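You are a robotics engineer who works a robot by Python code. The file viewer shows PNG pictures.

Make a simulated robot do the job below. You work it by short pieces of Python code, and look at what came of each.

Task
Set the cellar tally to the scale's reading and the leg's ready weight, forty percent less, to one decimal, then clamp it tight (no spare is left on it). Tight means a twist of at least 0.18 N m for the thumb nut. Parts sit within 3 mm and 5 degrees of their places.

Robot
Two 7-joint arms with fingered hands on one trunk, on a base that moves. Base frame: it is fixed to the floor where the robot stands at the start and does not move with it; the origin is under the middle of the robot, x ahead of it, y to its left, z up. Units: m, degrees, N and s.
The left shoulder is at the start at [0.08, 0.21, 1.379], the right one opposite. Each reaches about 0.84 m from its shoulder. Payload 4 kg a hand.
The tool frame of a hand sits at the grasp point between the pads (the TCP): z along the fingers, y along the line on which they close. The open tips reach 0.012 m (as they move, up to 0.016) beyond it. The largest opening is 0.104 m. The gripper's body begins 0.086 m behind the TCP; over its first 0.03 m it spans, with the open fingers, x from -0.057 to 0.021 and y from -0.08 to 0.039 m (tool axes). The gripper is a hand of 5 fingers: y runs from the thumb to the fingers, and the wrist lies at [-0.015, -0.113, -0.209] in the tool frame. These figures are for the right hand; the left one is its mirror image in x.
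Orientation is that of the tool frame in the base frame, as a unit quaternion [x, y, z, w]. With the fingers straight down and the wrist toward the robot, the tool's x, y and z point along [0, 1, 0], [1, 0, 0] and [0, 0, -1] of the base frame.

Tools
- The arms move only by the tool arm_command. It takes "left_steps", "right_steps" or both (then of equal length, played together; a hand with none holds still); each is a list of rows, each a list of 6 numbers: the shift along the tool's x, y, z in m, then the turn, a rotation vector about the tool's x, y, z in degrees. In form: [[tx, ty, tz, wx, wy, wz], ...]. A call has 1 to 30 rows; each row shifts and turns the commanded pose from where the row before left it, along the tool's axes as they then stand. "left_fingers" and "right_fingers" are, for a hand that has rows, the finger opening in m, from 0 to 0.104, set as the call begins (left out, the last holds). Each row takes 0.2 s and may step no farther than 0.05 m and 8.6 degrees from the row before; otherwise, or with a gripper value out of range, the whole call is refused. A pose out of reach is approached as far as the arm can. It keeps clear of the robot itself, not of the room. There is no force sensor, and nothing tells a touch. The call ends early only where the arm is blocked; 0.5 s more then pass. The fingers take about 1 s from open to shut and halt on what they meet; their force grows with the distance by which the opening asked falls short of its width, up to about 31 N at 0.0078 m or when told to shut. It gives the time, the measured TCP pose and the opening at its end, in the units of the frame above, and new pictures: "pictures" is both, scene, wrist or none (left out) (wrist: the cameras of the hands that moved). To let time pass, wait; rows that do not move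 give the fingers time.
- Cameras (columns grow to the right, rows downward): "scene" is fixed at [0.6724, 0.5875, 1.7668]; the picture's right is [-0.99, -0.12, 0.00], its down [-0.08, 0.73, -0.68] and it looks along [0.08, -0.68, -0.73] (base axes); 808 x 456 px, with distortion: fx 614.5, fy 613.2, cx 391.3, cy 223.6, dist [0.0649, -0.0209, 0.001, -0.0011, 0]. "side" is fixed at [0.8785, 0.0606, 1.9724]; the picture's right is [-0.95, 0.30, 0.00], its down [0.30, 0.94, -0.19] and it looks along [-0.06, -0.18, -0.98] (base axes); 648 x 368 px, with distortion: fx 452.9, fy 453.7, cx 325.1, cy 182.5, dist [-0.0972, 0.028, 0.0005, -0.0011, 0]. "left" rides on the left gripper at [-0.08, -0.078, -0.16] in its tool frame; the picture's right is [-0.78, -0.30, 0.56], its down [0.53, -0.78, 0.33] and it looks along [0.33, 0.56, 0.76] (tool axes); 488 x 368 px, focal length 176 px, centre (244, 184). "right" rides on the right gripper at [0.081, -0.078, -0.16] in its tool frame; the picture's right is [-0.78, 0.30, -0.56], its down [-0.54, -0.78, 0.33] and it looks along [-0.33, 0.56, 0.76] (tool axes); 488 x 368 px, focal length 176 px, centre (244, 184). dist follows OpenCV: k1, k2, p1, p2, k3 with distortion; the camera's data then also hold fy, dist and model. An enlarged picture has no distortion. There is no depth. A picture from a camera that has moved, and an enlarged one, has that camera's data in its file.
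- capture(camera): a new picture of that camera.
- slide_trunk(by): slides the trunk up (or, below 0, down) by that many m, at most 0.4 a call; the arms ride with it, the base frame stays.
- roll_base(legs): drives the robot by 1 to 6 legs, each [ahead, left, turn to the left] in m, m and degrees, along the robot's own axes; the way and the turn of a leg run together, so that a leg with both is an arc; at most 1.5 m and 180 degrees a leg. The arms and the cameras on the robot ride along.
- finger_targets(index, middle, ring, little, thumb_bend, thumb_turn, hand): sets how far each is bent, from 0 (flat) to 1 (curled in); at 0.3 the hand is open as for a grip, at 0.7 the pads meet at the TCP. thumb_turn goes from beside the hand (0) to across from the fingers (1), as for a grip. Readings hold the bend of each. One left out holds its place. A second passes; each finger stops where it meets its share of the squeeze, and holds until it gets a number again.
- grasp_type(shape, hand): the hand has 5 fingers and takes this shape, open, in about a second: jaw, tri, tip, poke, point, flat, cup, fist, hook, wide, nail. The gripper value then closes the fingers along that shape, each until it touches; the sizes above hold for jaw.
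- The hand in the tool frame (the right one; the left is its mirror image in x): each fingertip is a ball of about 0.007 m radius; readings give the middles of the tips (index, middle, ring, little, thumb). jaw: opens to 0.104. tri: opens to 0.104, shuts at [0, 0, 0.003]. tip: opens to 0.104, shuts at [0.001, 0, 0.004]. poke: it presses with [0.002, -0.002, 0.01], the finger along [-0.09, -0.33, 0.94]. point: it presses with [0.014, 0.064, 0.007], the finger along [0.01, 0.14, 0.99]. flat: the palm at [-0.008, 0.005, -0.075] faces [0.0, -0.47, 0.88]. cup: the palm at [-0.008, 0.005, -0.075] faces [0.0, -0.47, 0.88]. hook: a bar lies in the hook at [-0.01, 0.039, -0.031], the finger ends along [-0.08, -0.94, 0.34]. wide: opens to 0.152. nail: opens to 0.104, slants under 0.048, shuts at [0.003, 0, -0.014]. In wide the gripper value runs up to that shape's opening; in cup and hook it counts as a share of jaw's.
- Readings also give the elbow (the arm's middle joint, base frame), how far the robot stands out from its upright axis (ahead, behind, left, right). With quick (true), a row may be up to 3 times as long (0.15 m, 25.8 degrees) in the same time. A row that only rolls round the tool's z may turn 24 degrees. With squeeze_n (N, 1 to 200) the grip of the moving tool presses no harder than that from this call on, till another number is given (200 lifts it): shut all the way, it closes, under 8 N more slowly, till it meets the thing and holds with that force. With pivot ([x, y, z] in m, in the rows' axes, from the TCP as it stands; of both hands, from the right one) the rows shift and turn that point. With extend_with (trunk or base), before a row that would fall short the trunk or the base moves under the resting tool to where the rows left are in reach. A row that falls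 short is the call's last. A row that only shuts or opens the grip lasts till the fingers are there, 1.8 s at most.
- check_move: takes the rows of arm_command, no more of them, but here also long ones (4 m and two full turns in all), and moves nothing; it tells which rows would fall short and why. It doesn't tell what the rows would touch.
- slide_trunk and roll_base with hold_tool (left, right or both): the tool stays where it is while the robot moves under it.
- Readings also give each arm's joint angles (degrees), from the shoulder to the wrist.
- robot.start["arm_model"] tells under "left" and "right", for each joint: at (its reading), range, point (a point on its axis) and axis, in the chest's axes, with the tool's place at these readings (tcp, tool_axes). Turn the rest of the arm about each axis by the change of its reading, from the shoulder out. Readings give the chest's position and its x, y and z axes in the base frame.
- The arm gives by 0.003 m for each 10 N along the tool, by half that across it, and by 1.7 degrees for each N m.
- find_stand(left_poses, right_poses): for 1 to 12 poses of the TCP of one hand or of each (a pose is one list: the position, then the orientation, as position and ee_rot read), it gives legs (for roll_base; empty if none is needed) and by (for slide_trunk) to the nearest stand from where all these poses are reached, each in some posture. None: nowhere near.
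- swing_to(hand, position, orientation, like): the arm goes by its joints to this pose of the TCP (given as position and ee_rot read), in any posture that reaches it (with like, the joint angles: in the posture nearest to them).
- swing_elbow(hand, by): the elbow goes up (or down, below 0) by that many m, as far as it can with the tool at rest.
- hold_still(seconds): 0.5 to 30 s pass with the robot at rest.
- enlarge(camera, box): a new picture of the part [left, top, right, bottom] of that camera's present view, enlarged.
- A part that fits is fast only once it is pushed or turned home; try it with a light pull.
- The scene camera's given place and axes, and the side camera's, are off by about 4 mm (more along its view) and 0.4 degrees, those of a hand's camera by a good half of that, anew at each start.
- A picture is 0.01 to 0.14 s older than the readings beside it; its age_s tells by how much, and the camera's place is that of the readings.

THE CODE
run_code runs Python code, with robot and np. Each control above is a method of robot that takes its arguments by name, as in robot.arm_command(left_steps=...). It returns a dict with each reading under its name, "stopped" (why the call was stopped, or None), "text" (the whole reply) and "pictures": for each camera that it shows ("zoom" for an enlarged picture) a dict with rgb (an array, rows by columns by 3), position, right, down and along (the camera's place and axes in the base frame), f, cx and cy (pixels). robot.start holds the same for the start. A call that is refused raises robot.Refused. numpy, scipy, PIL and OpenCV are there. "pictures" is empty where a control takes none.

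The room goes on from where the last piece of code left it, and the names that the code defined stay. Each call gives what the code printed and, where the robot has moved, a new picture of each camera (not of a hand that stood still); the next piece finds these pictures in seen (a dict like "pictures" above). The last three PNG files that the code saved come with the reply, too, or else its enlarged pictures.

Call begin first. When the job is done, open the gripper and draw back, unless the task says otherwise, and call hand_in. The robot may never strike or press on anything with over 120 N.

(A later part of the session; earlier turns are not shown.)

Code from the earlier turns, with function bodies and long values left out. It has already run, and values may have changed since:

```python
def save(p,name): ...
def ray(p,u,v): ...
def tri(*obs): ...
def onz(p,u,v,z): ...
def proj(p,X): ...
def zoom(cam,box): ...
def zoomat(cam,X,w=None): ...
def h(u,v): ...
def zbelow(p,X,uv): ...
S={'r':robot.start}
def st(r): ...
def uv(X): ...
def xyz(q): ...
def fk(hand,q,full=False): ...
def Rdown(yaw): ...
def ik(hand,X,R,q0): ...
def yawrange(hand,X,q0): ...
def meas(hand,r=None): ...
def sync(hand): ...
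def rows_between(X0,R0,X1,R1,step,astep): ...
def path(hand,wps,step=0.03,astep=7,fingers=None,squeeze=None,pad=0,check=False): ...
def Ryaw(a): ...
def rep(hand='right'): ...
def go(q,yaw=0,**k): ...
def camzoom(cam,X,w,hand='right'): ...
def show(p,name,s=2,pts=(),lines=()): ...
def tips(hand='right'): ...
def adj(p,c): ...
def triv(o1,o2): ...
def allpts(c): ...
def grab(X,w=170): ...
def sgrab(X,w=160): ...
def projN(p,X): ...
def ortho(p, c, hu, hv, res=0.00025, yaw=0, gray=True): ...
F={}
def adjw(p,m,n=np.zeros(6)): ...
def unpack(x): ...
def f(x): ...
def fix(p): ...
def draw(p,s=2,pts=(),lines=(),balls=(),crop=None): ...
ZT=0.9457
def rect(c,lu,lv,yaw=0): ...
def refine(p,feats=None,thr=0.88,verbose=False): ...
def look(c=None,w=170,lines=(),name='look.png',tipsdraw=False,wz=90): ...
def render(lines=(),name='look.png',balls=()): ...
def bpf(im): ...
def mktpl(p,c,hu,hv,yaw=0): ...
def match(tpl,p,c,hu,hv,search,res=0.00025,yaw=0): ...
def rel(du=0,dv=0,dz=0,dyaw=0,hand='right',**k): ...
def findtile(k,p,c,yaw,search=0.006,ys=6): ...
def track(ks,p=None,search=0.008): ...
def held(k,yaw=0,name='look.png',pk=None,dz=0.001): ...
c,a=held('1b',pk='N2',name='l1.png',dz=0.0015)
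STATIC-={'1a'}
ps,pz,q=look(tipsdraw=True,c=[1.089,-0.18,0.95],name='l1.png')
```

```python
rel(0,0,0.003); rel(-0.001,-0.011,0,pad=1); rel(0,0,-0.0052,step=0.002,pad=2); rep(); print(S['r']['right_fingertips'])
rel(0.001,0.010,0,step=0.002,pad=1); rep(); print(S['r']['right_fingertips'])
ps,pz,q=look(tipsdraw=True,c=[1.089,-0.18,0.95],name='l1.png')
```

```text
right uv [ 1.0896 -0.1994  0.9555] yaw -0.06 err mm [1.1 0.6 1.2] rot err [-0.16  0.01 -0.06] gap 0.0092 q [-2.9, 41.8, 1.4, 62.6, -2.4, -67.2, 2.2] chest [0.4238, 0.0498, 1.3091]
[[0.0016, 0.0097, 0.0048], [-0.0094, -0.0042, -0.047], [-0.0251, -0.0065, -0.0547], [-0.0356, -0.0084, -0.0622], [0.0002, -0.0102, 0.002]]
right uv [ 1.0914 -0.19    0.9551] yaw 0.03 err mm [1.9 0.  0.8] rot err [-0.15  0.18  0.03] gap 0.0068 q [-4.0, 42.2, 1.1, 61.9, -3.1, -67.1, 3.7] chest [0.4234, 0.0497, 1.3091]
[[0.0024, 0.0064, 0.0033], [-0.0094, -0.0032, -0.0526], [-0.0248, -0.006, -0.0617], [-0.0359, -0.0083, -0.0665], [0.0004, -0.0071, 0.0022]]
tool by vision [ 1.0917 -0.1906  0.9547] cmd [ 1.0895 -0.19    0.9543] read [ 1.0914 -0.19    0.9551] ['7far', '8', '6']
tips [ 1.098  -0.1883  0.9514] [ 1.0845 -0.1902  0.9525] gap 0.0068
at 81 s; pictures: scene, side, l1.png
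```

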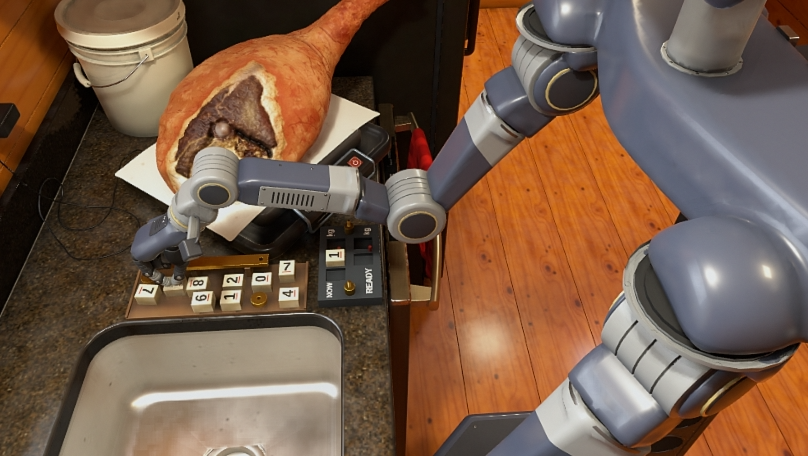

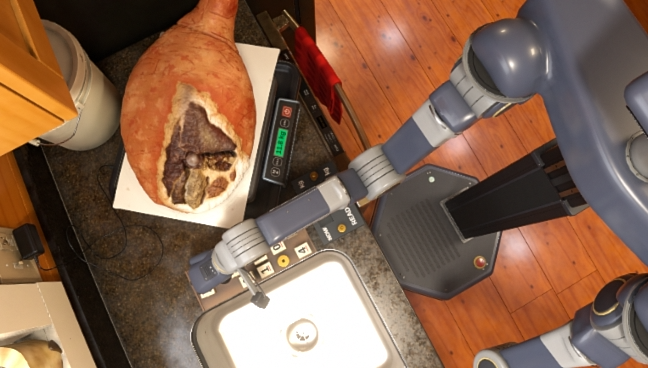

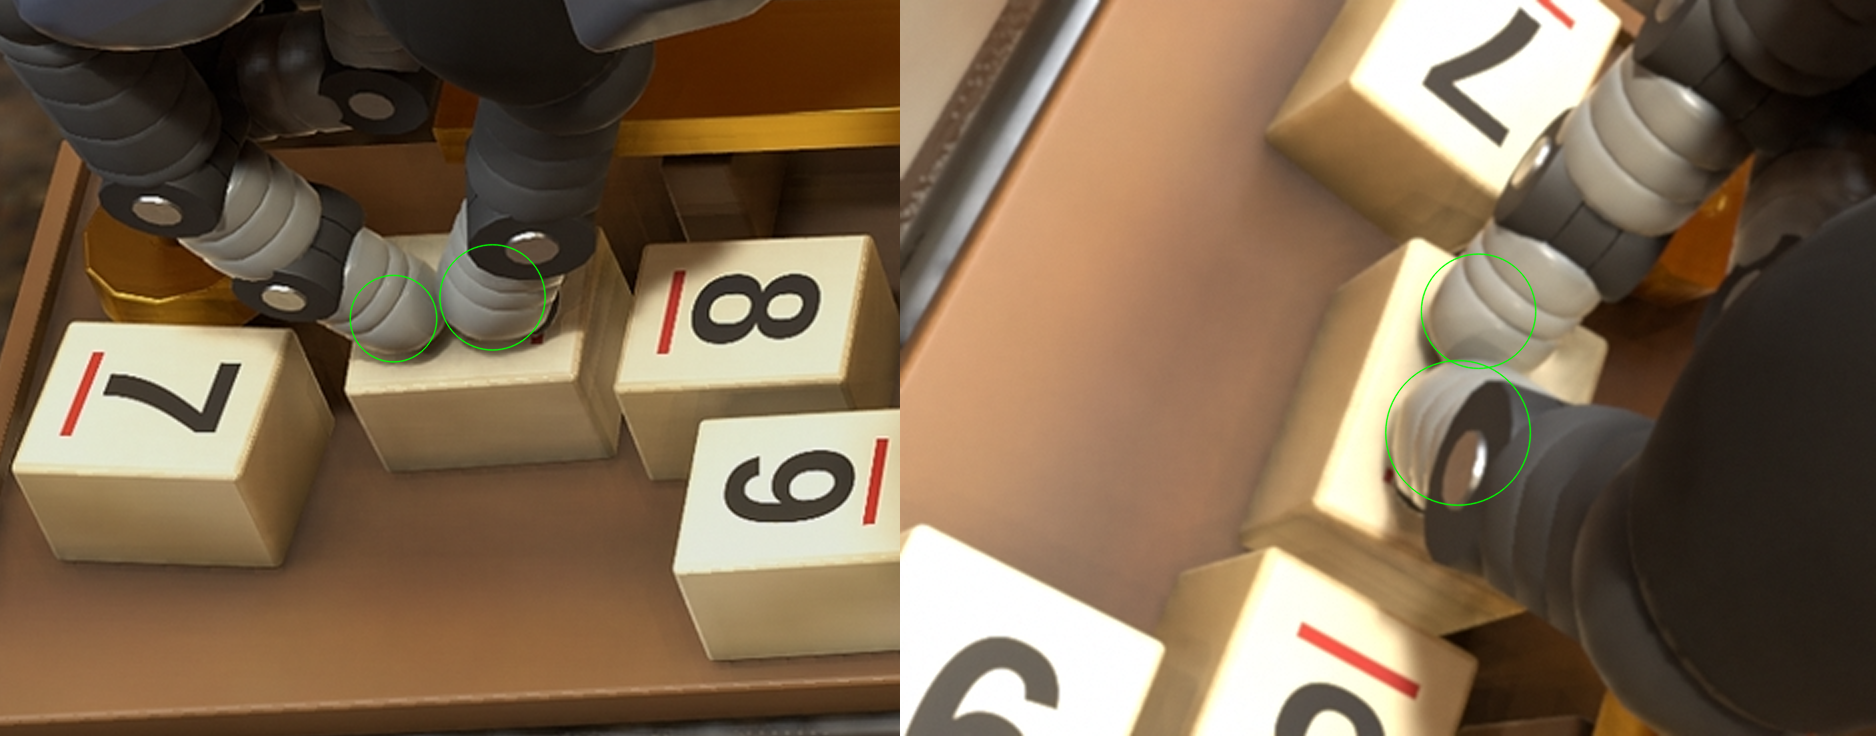

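```python
rel(0,0,0.006); rel(-0.002,-0.011,0,pad=3,fingers=0.010); print(S['r']['right_fingertips']); rel(0,0,-0.0085,step=0.002,pad=2); rep(); print(S['r']['right_fingertips'])
ps,pz,q=look(tipsdraw=True,c=[1.089,-0.18,0.95],name='l1.png')
rel(0.001,0.010,0,step=0.002,pad=1); rep(); print(S['r']['right_fingertips'])
ps,pz,q=look(tipsdraw=True,c=[1.089,-0.18,0.95],name='l2.png')
```

```text
[[0.0009, 0.0114, 0.0038], [-0.0095, -0.0029, -0.0472], [-0.0249, -0.0066, -0.0558], [-0.0357, -0.0078, -0.0624], [0.0003, -0.0122, 0.0031]]
right uv [ 1.0883 -0.201   0.9569] yaw -0.06 err mm [0.8 0.  5.1] rot err [-0.1  -0.23 -0.06] gap 0.0116 q [-2.9, 41.5, 1.4, 62.9, -2.4, -67.1, 2.2] chest [0.4227, 0.0484, 1.3099]
[[0.0006, 0.011, 0.0041], [-0.0095, -0.0029, -0.0472], [-0.0249, -0.0066, -0.0558], [-0.0357, -0.0078, -0.0624], [-0.0001, -0.0127, 0.0029]]
tool by vision [ 1.0894 -0.2014  0.9568] cmd [ 1.0875 -0.201   0.9518] read [ 1.0883 -0.201   0.9569] ['7far', '8', '6']
tips [ 1.1005 -0.2009  0.9527] [ 1.0767 -0.2015  0.9538] gap 0.0116
right uv [ 1.0892 -0.192   0.9536] yaw -0.06 err mm [ 0.7 -1.   1.8] rot err [-0.09 -0.07 -0.06] gap 0.0107 q [-3.9, 41.9, 1.1, 62.1, -3.1, -66.9, 3.6] chest [0.4232, 0.0486, 1.3099]
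[[0.0021, 0.0064, 0.0019], [-0.0087, -0.0032, -0.0504], [-0.0251, -0.0066, -0.0582], [-0.0358, -0.0079, -0.0635], [0.0008, -0.0062, 0.0008]]
tool by vision [ 1.0905 -0.1939  0.9535] cmd [ 1.0885 -0.191   0.9518] read [ 1.0892 -0.192   0.9536] ['7far', '8', '6']
tips [ 1.0969 -0.1918  0.9516] [ 1.0843 -0.1931  0.9527] gap 0.0107
at 86 s; pictures: scene, right, side, l1.png, l2.png
```

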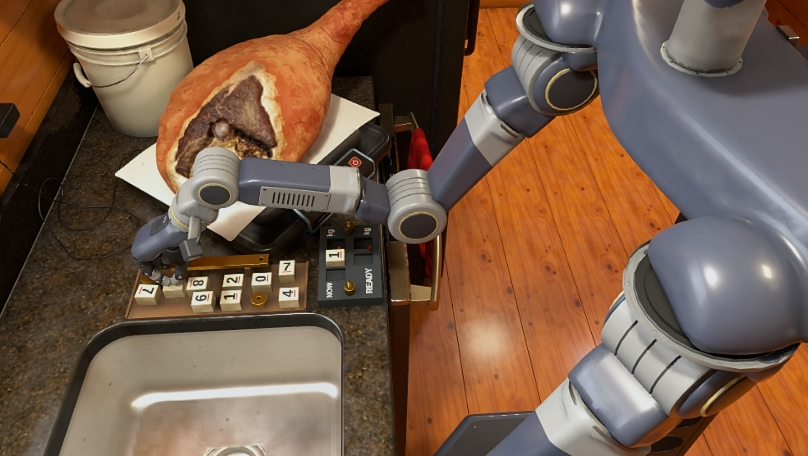

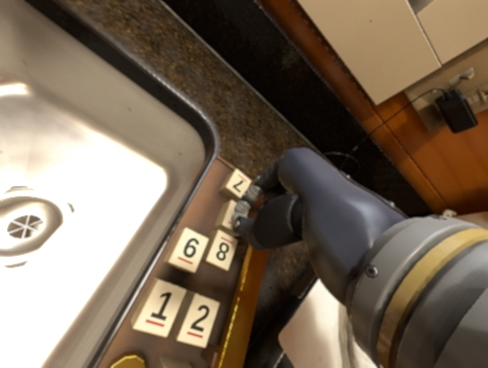

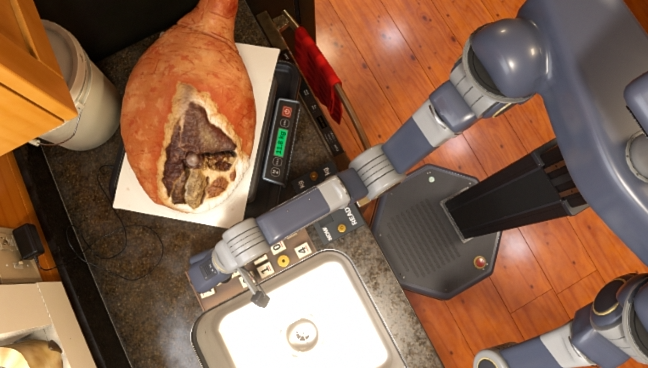

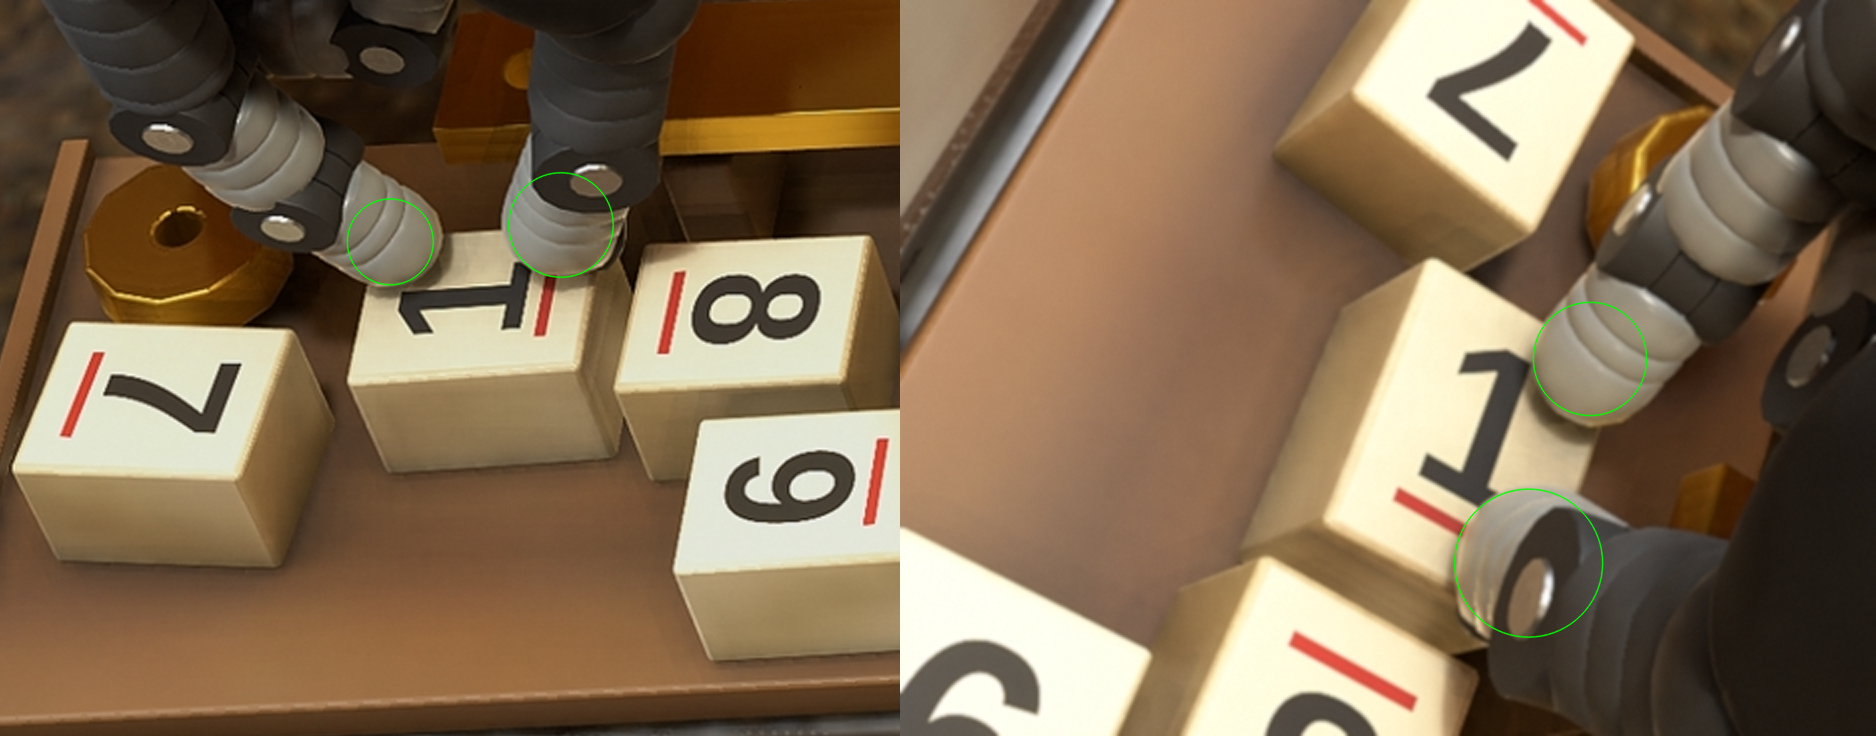

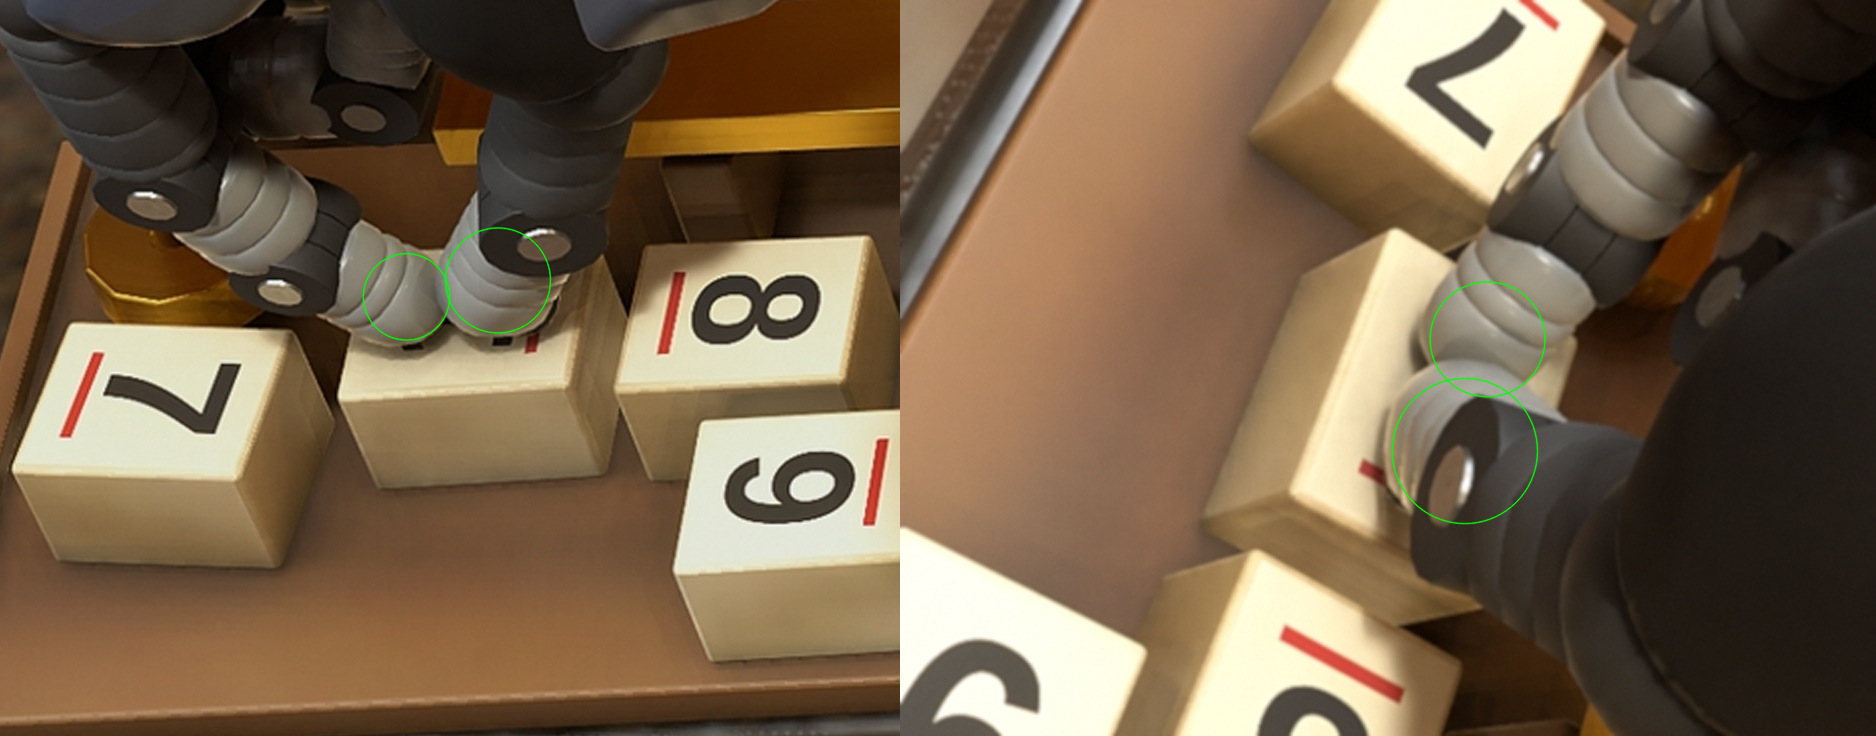

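```python
rel(0,0,0.012,step=0.004); go([1.088,-0.2085,0.964],0,pad=3,fingers=0.006)
F['1a']['c']=np.array([1.0895,-0.1925,ZT]); track(['1a'])
ps,pz,q=look(tipsdraw=True,c=[1.089,-0.2,0.95],name='l1.png')
```

```text
1a [ 1.09   -0.1921  0.9457] 0.4 0.96
tool by vision [ 1.0891 -0.2107  0.9625] cmd [ 1.088  -0.2085  0.964 ] read [ 1.0895 -0.2096  0.9623] ['7far', '8', '6']
tips [ 1.0987 -0.2096  0.9571] [ 1.0783 -0.2116  0.9595] gap 0.0028
at 88 s; pictures: scene, right, side, l1.png
```

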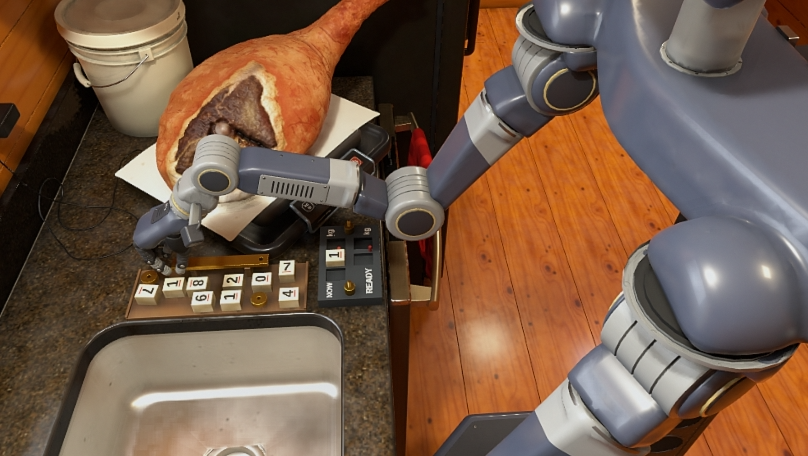

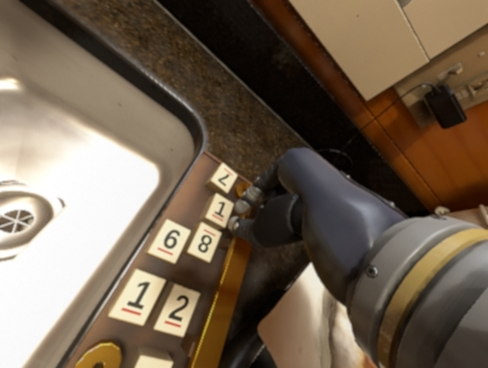

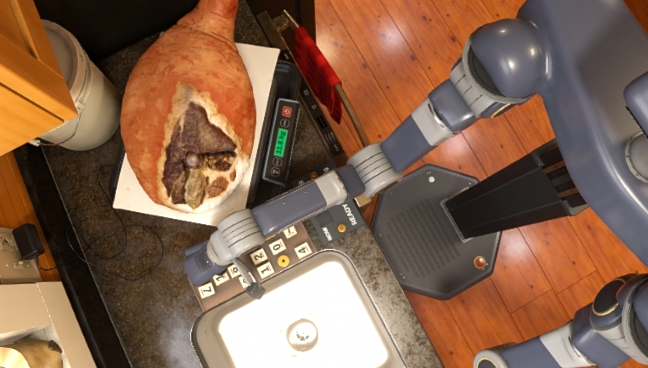

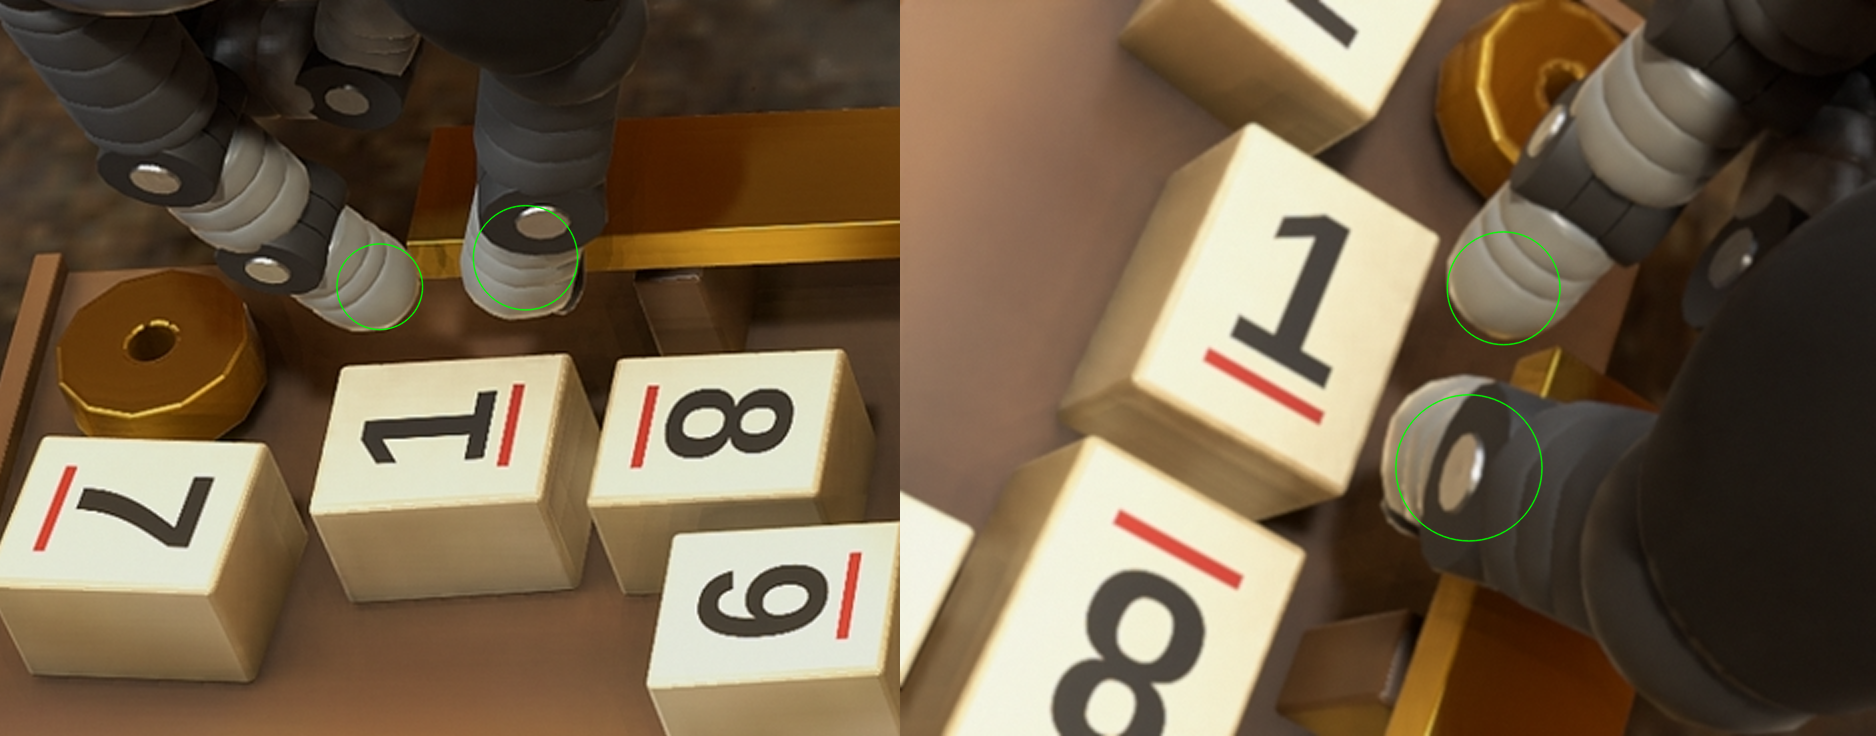

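```python
rel(0.0005,0,-0.007,step=0.003,pad=1); rel(0,0.003,-0.001,step=0.002); rel(0,0.004,-0.003,step=0.002); rel(0,0.006,0,step=0.002,pad=1); rep()
ps,pz,q=look(tipsdraw=True,c=[1.089,-0.185,0.95],name='l1.png')
```

```text
right uv [ 1.0898 -0.1971  0.9551] yaw -0.06 err mm [ 1.3 -1.6  2.1] rot err [-0.09 -0.07 -0.06] gap 0.0062 q [-3.3, 41.8, 1.3, 62.3, -2.7, -67.0, 2.9] chest [0.422, 0.0493, 1.3089]
tool by vision [ 1.0896 -0.1977  0.9552] cmd [ 1.0885 -0.1955  0.953 ] read [ 1.0898 -0.1971  0.9551] ['7far', '8', '6']
tips [ 1.0944 -0.1965  0.9517] [ 1.0823 -0.1977  0.9525] gap 0.0062
at 92 s; pictures: scene, right, side, l1.png
```

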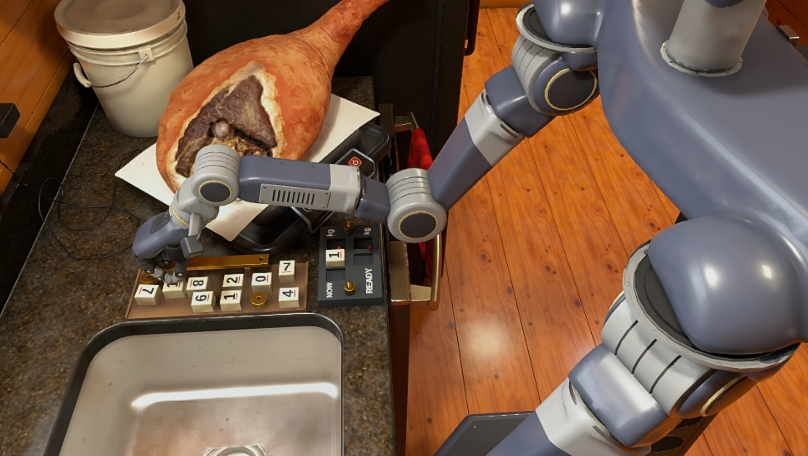

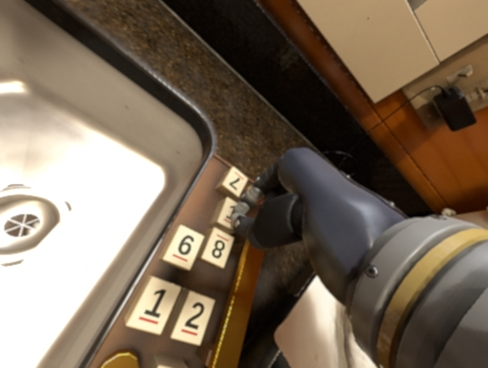

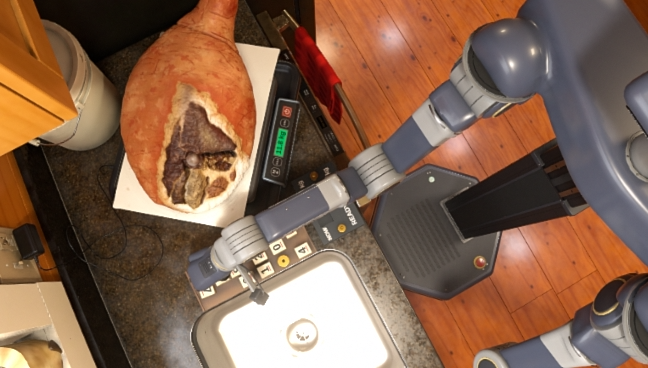

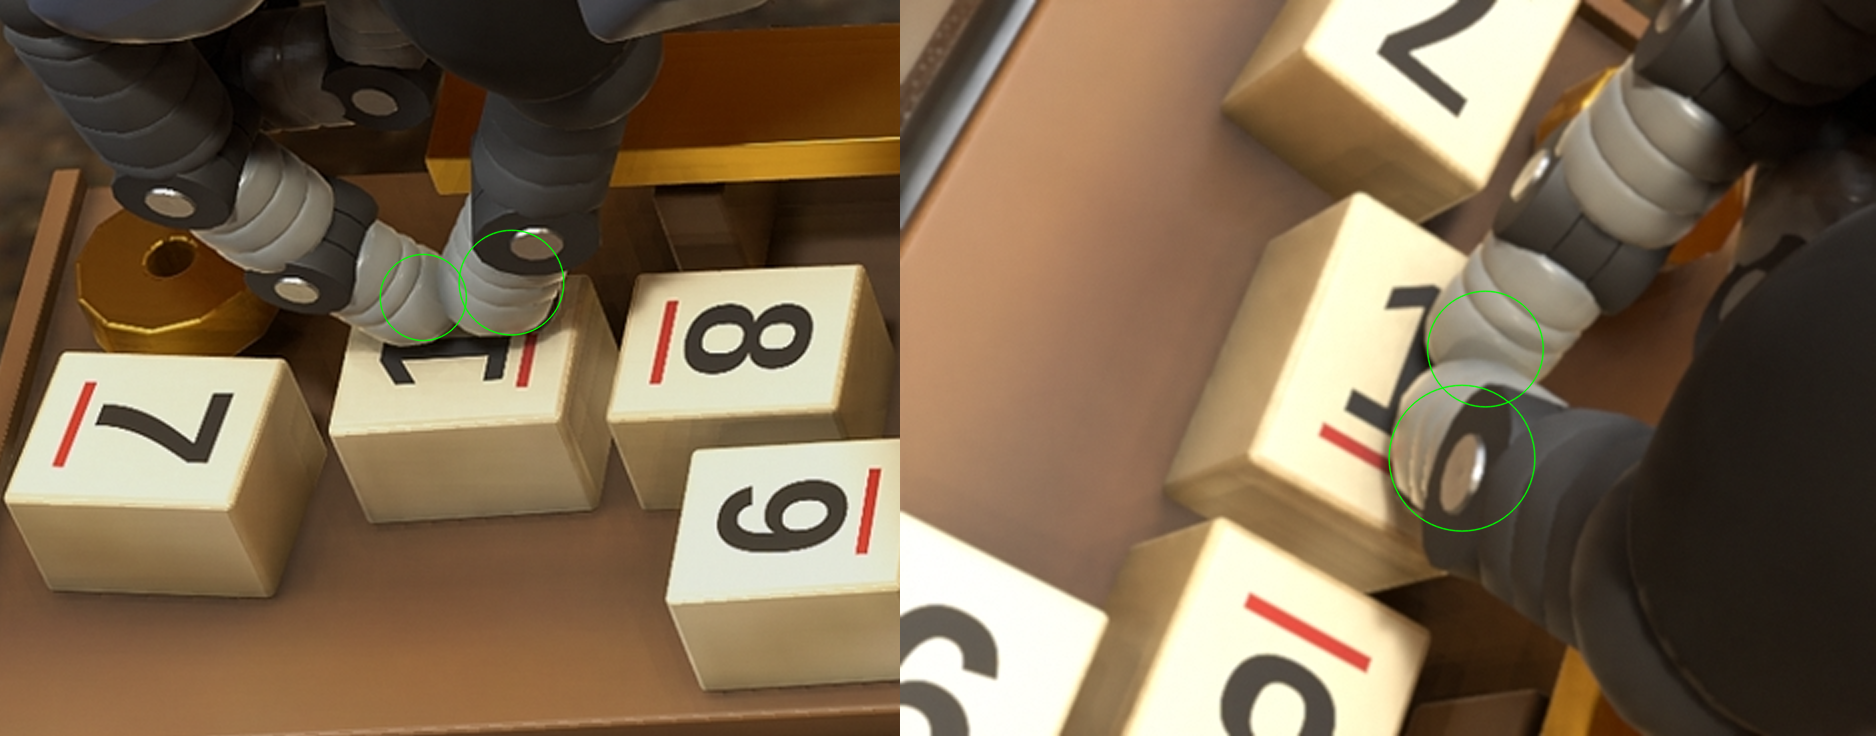

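```python
rel(0,0,0.01,step=0.004); rel(0,0.01,0.03,step=0.015)
r=st(robot.grasp_type(shape='poke',hand='right')); print(r['right_fingertips'],r['right_finger_gap'])
track(['1a'])
go([1.091,-0.2105,0.968],0,pad=2,step=0.012); print(S['r']['right_fingertips'])
ps,pz,q=look(tipsdraw=True,c=[1.089,-0.2,0.95],name='l1.png')
```

```text
[[0.001, 0.0075, 0.0053], [-0.0082, -0.0033, -0.0411], [-0.0242, -0.0071, -0.0498], [-0.0385, -0.0085, -0.0542], [0.01, 0.001, -0.0378]] 0.0001
1a [ 1.0902 -0.1911  0.9457] 0.6 0.98
[[0.0023, 0.0003, 0.0034], [-0.0087, -0.0039, -0.0467], [-0.0258, -0.0067, -0.0571], [-0.0377, -0.009, -0.0606], [0.0062, -0.0028, -0.0414]]
tool by vision [ 1.0911 -0.2112  0.9675] cmd [ 1.091  -0.2105  0.968 ] read [ 1.0912 -0.2106  0.9671] ['7far', '8', '6']
tips [ 1.0914 -0.2089  0.9641] [ 1.0884 -0.205   1.0089] gap 0.0001
at 97 s; pictures: scene, right, side, l1.png
```

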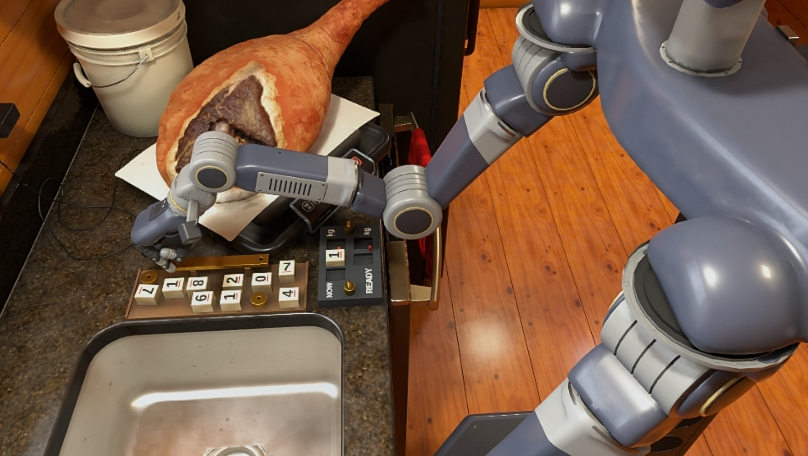

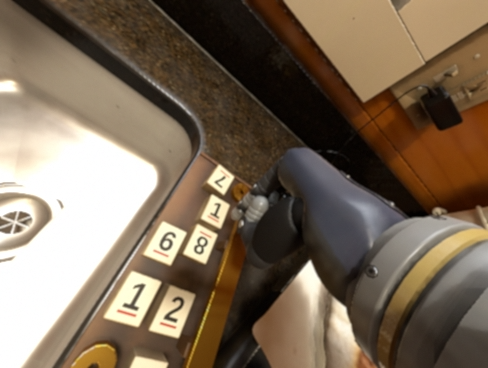

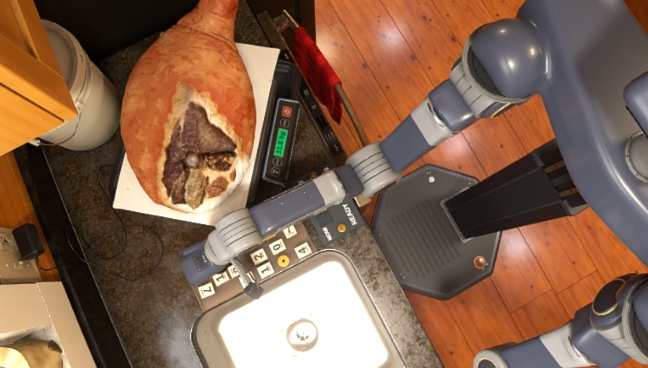

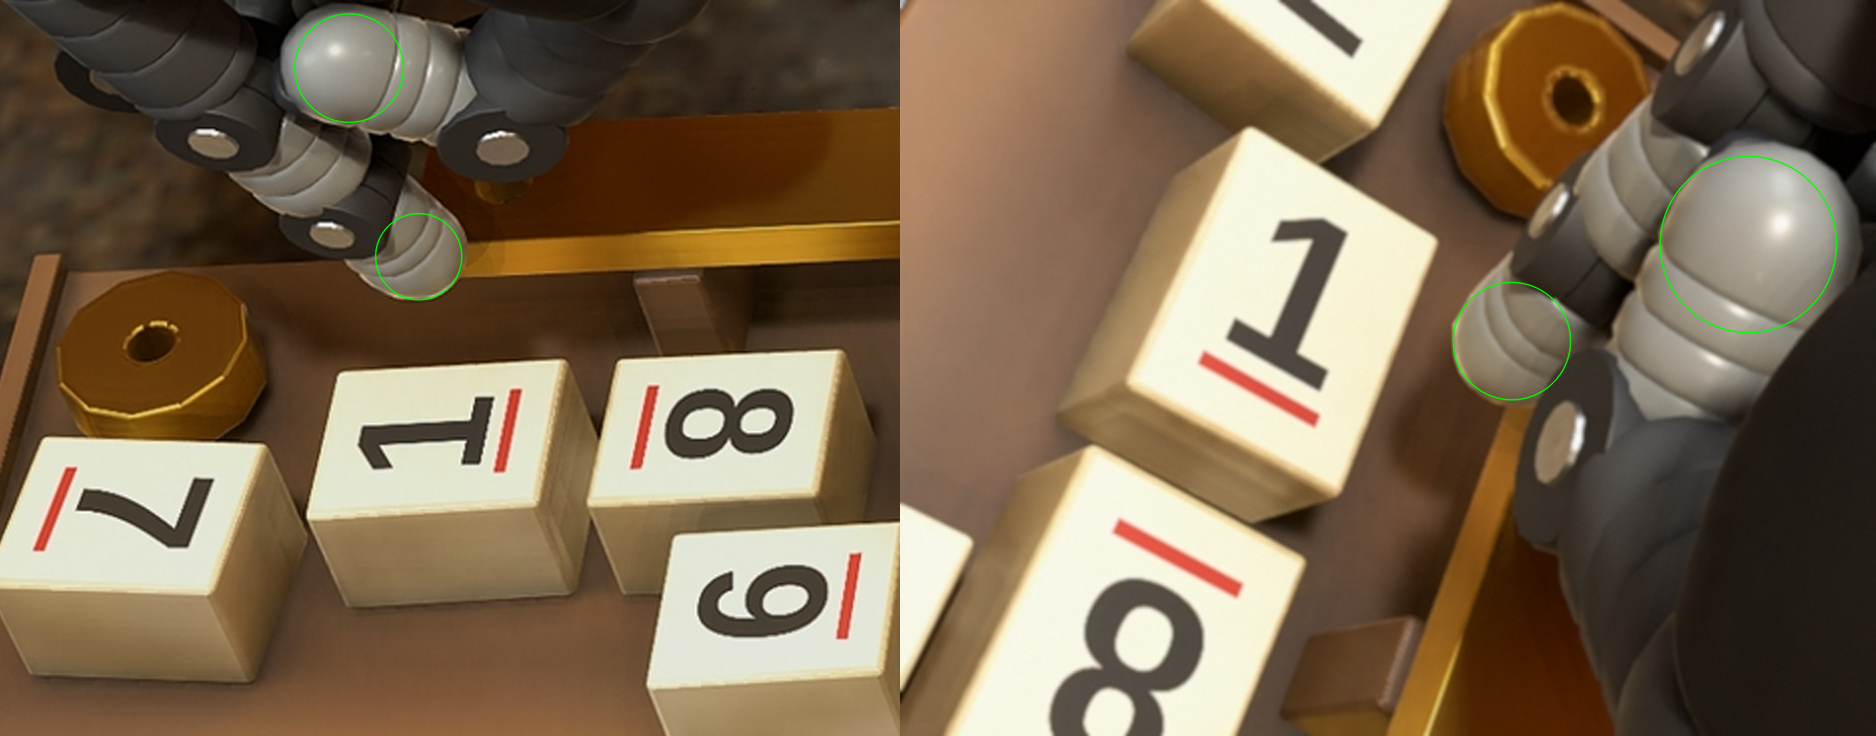

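```python
rel(-0.0025,-0.0027,-0.005,step=0.003,pad=1); rel(0,0,-0.016,step=0.003,pad=1); rep()
ps,pz,q=look(tipsdraw=True,c=[1.089,-0.2,0.95],name='l1.png')
rel(0,0.012,0,step=0.002,pad=1); rep(); F['1a']['c'][1]+=0.010; track(['1a'])
ps,pz,q=look(tipsdraw=True,c=[1.089,-0.19,0.95],name='l2.png')
```

```text
right uv [ 1.09   -0.2142  0.9459] yaw -0.06 err mm [ 1.5 -1.  -1.1] rot err [ 0.01  0.16 -0.06] gap 0.0001 q [-1.5, 41.2, 1.8, 61.7, -1.5, -65.9, 0.4] chest [0.423, 0.0498, 1.3085]
tool by vision [ 1.0894 -0.2155  0.9457] cmd [ 1.0885 -0.2132  0.947 ] read [ 1.09   -0.2142  0.9459] ['7far', '8', '6']
tips [ 1.0897 -0.2132  0.9423] [ 1.0868 -0.2093  0.9871] gap 0.0001
right uv [ 1.0895 -0.2009  0.9466] yaw -0.06 err mm [ 1.   0.3 -0.4] rot err [ 0.01  0.16 -0.06] gap 0.0001 q [-2.8, 41.3, 1.4, 61.6, -2.4, -65.9, 2.2] chest [0.423, 0.0498, 1.3085]
1a [ 1.0902 -0.1783  0.9457] -0.8 0.98
tool by vision [ 1.0895 -0.201   0.9473] cmd [ 1.0885 -0.2012  0.947 ] read [ 1.0895 -0.2009  0.9466] ['7far', '8', '6']
tips [ 1.0898 -0.1987  0.9439] [ 1.0868 -0.1948  0.9887] gap 0.0001
at 101 s; pictures: scene, right, side, l1.png, l2.png
```

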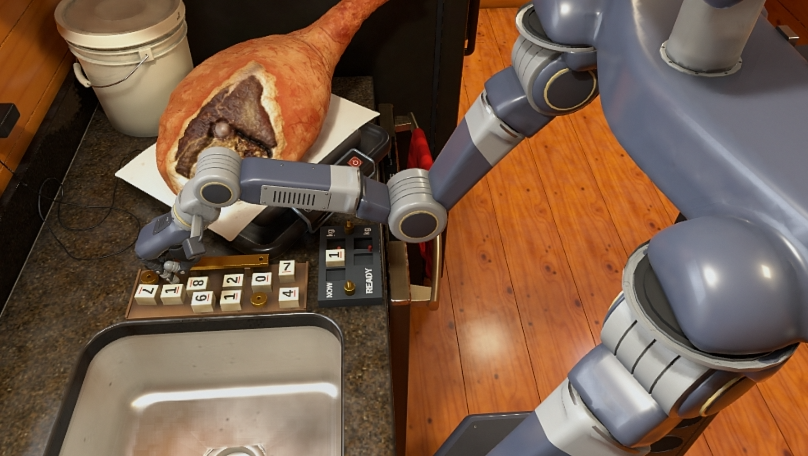

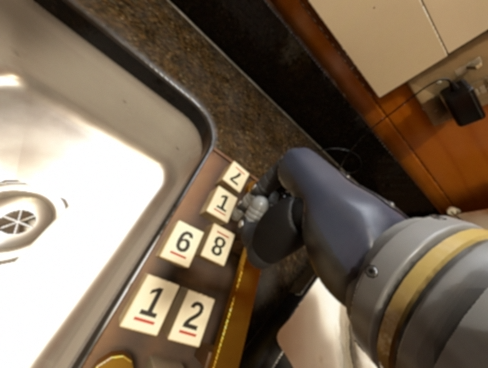

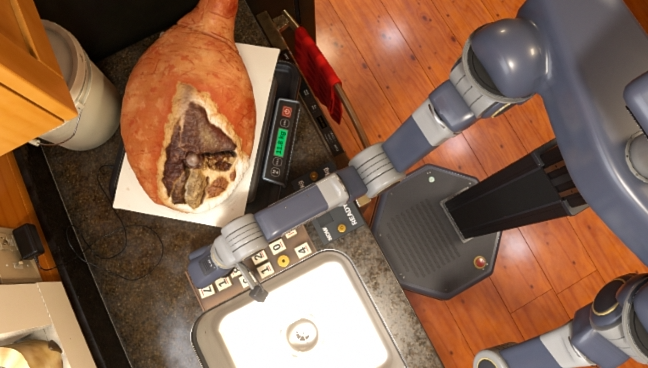

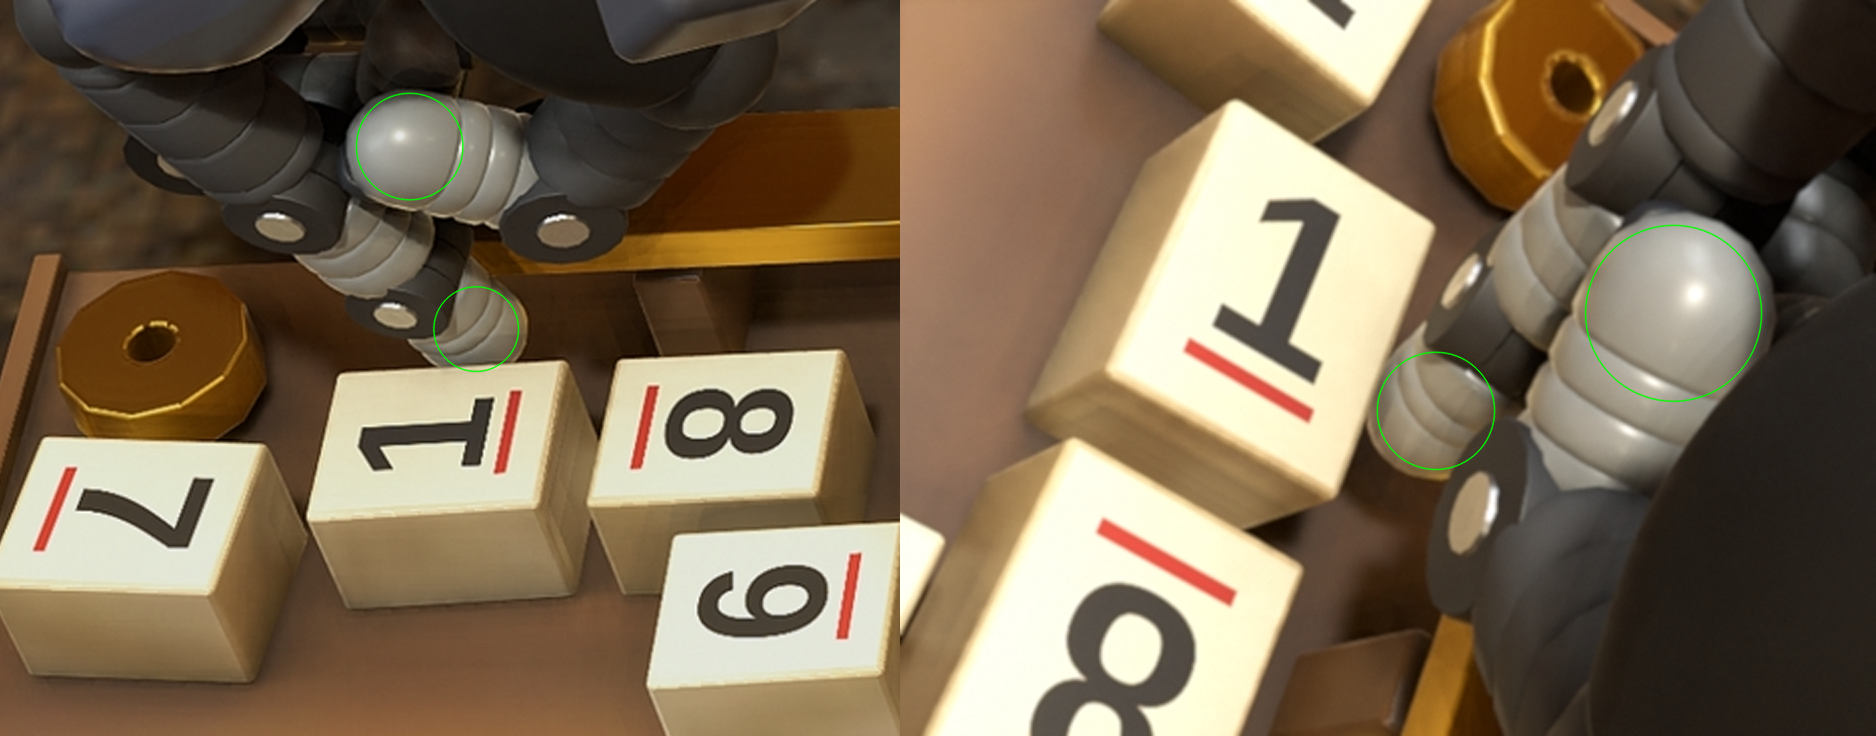

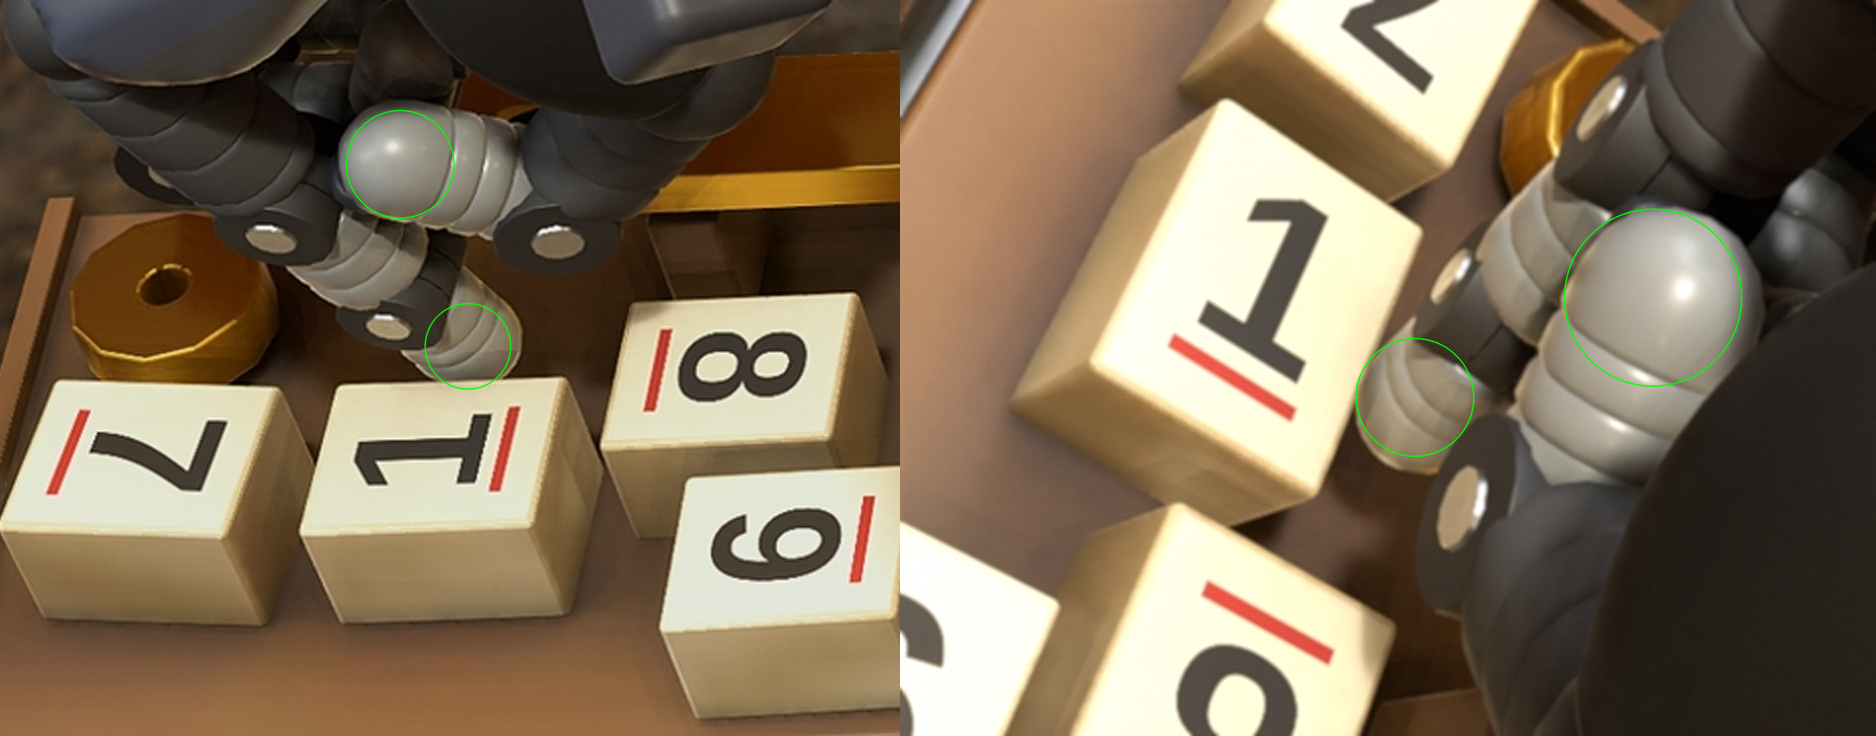

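```python
rel(0.0015,0.009,0,step=0.002,pad=1); F['1a']['c'][1]+=0.009; track(['1a'])
rel(0.0015,0.0095,0,step=0.002,pad=1); F['1a']['c'][1]+=0.009; track(['1a'])
rel(0,-0.004,0,step=0.002); rel(0,0,0.015,step=0.005); rel(0,0,0.035,step=0.015)
st(robot.grasp_type(shape='tip',hand='right'))
c=F['1a']['c']; go([c[0]+0.001,c[1]+0.0005,0.99],0,fingers=0.036,pad=4); track(['1a','8','6','7far']); STATIC|={'1a'}
go([c[0]+0.001,c[1]+0.0005,0.963],0,step=0.008,pad=2)
ps,pz,q=look(tipsdraw=True,c=[1.089,-0.16,0.95],name='l1.png')
```

```text
1a [ 1.0909 -0.1694  0.9457] -0.8 0.96
1a [ 1.0914 -0.1603  0.9457] 0.8 0.97
1a [ 1.0914 -0.1601  0.9457] 1.1 0.97
8 [ 1.0516 -0.1909  0.9457] -0.2 0.98
6 [ 1.0384 -0.1597  0.9457] 1.2 0.98
7far [ 1.1306 -0.1805  0.9457] -4.8 0.85
tool by vision [ 1.0937 -0.1604  0.9634] cmd [ 1.0924 -0.1598  0.963 ] read [ 1.0937 -0.16    0.9632] ['8', '6', '1a']
tips [ 1.1194 -0.1606  0.9588] [ 1.067  -0.1597  0.9596] gap 0.036
at 111 s; pictures: scene, right, side, l1.png
```

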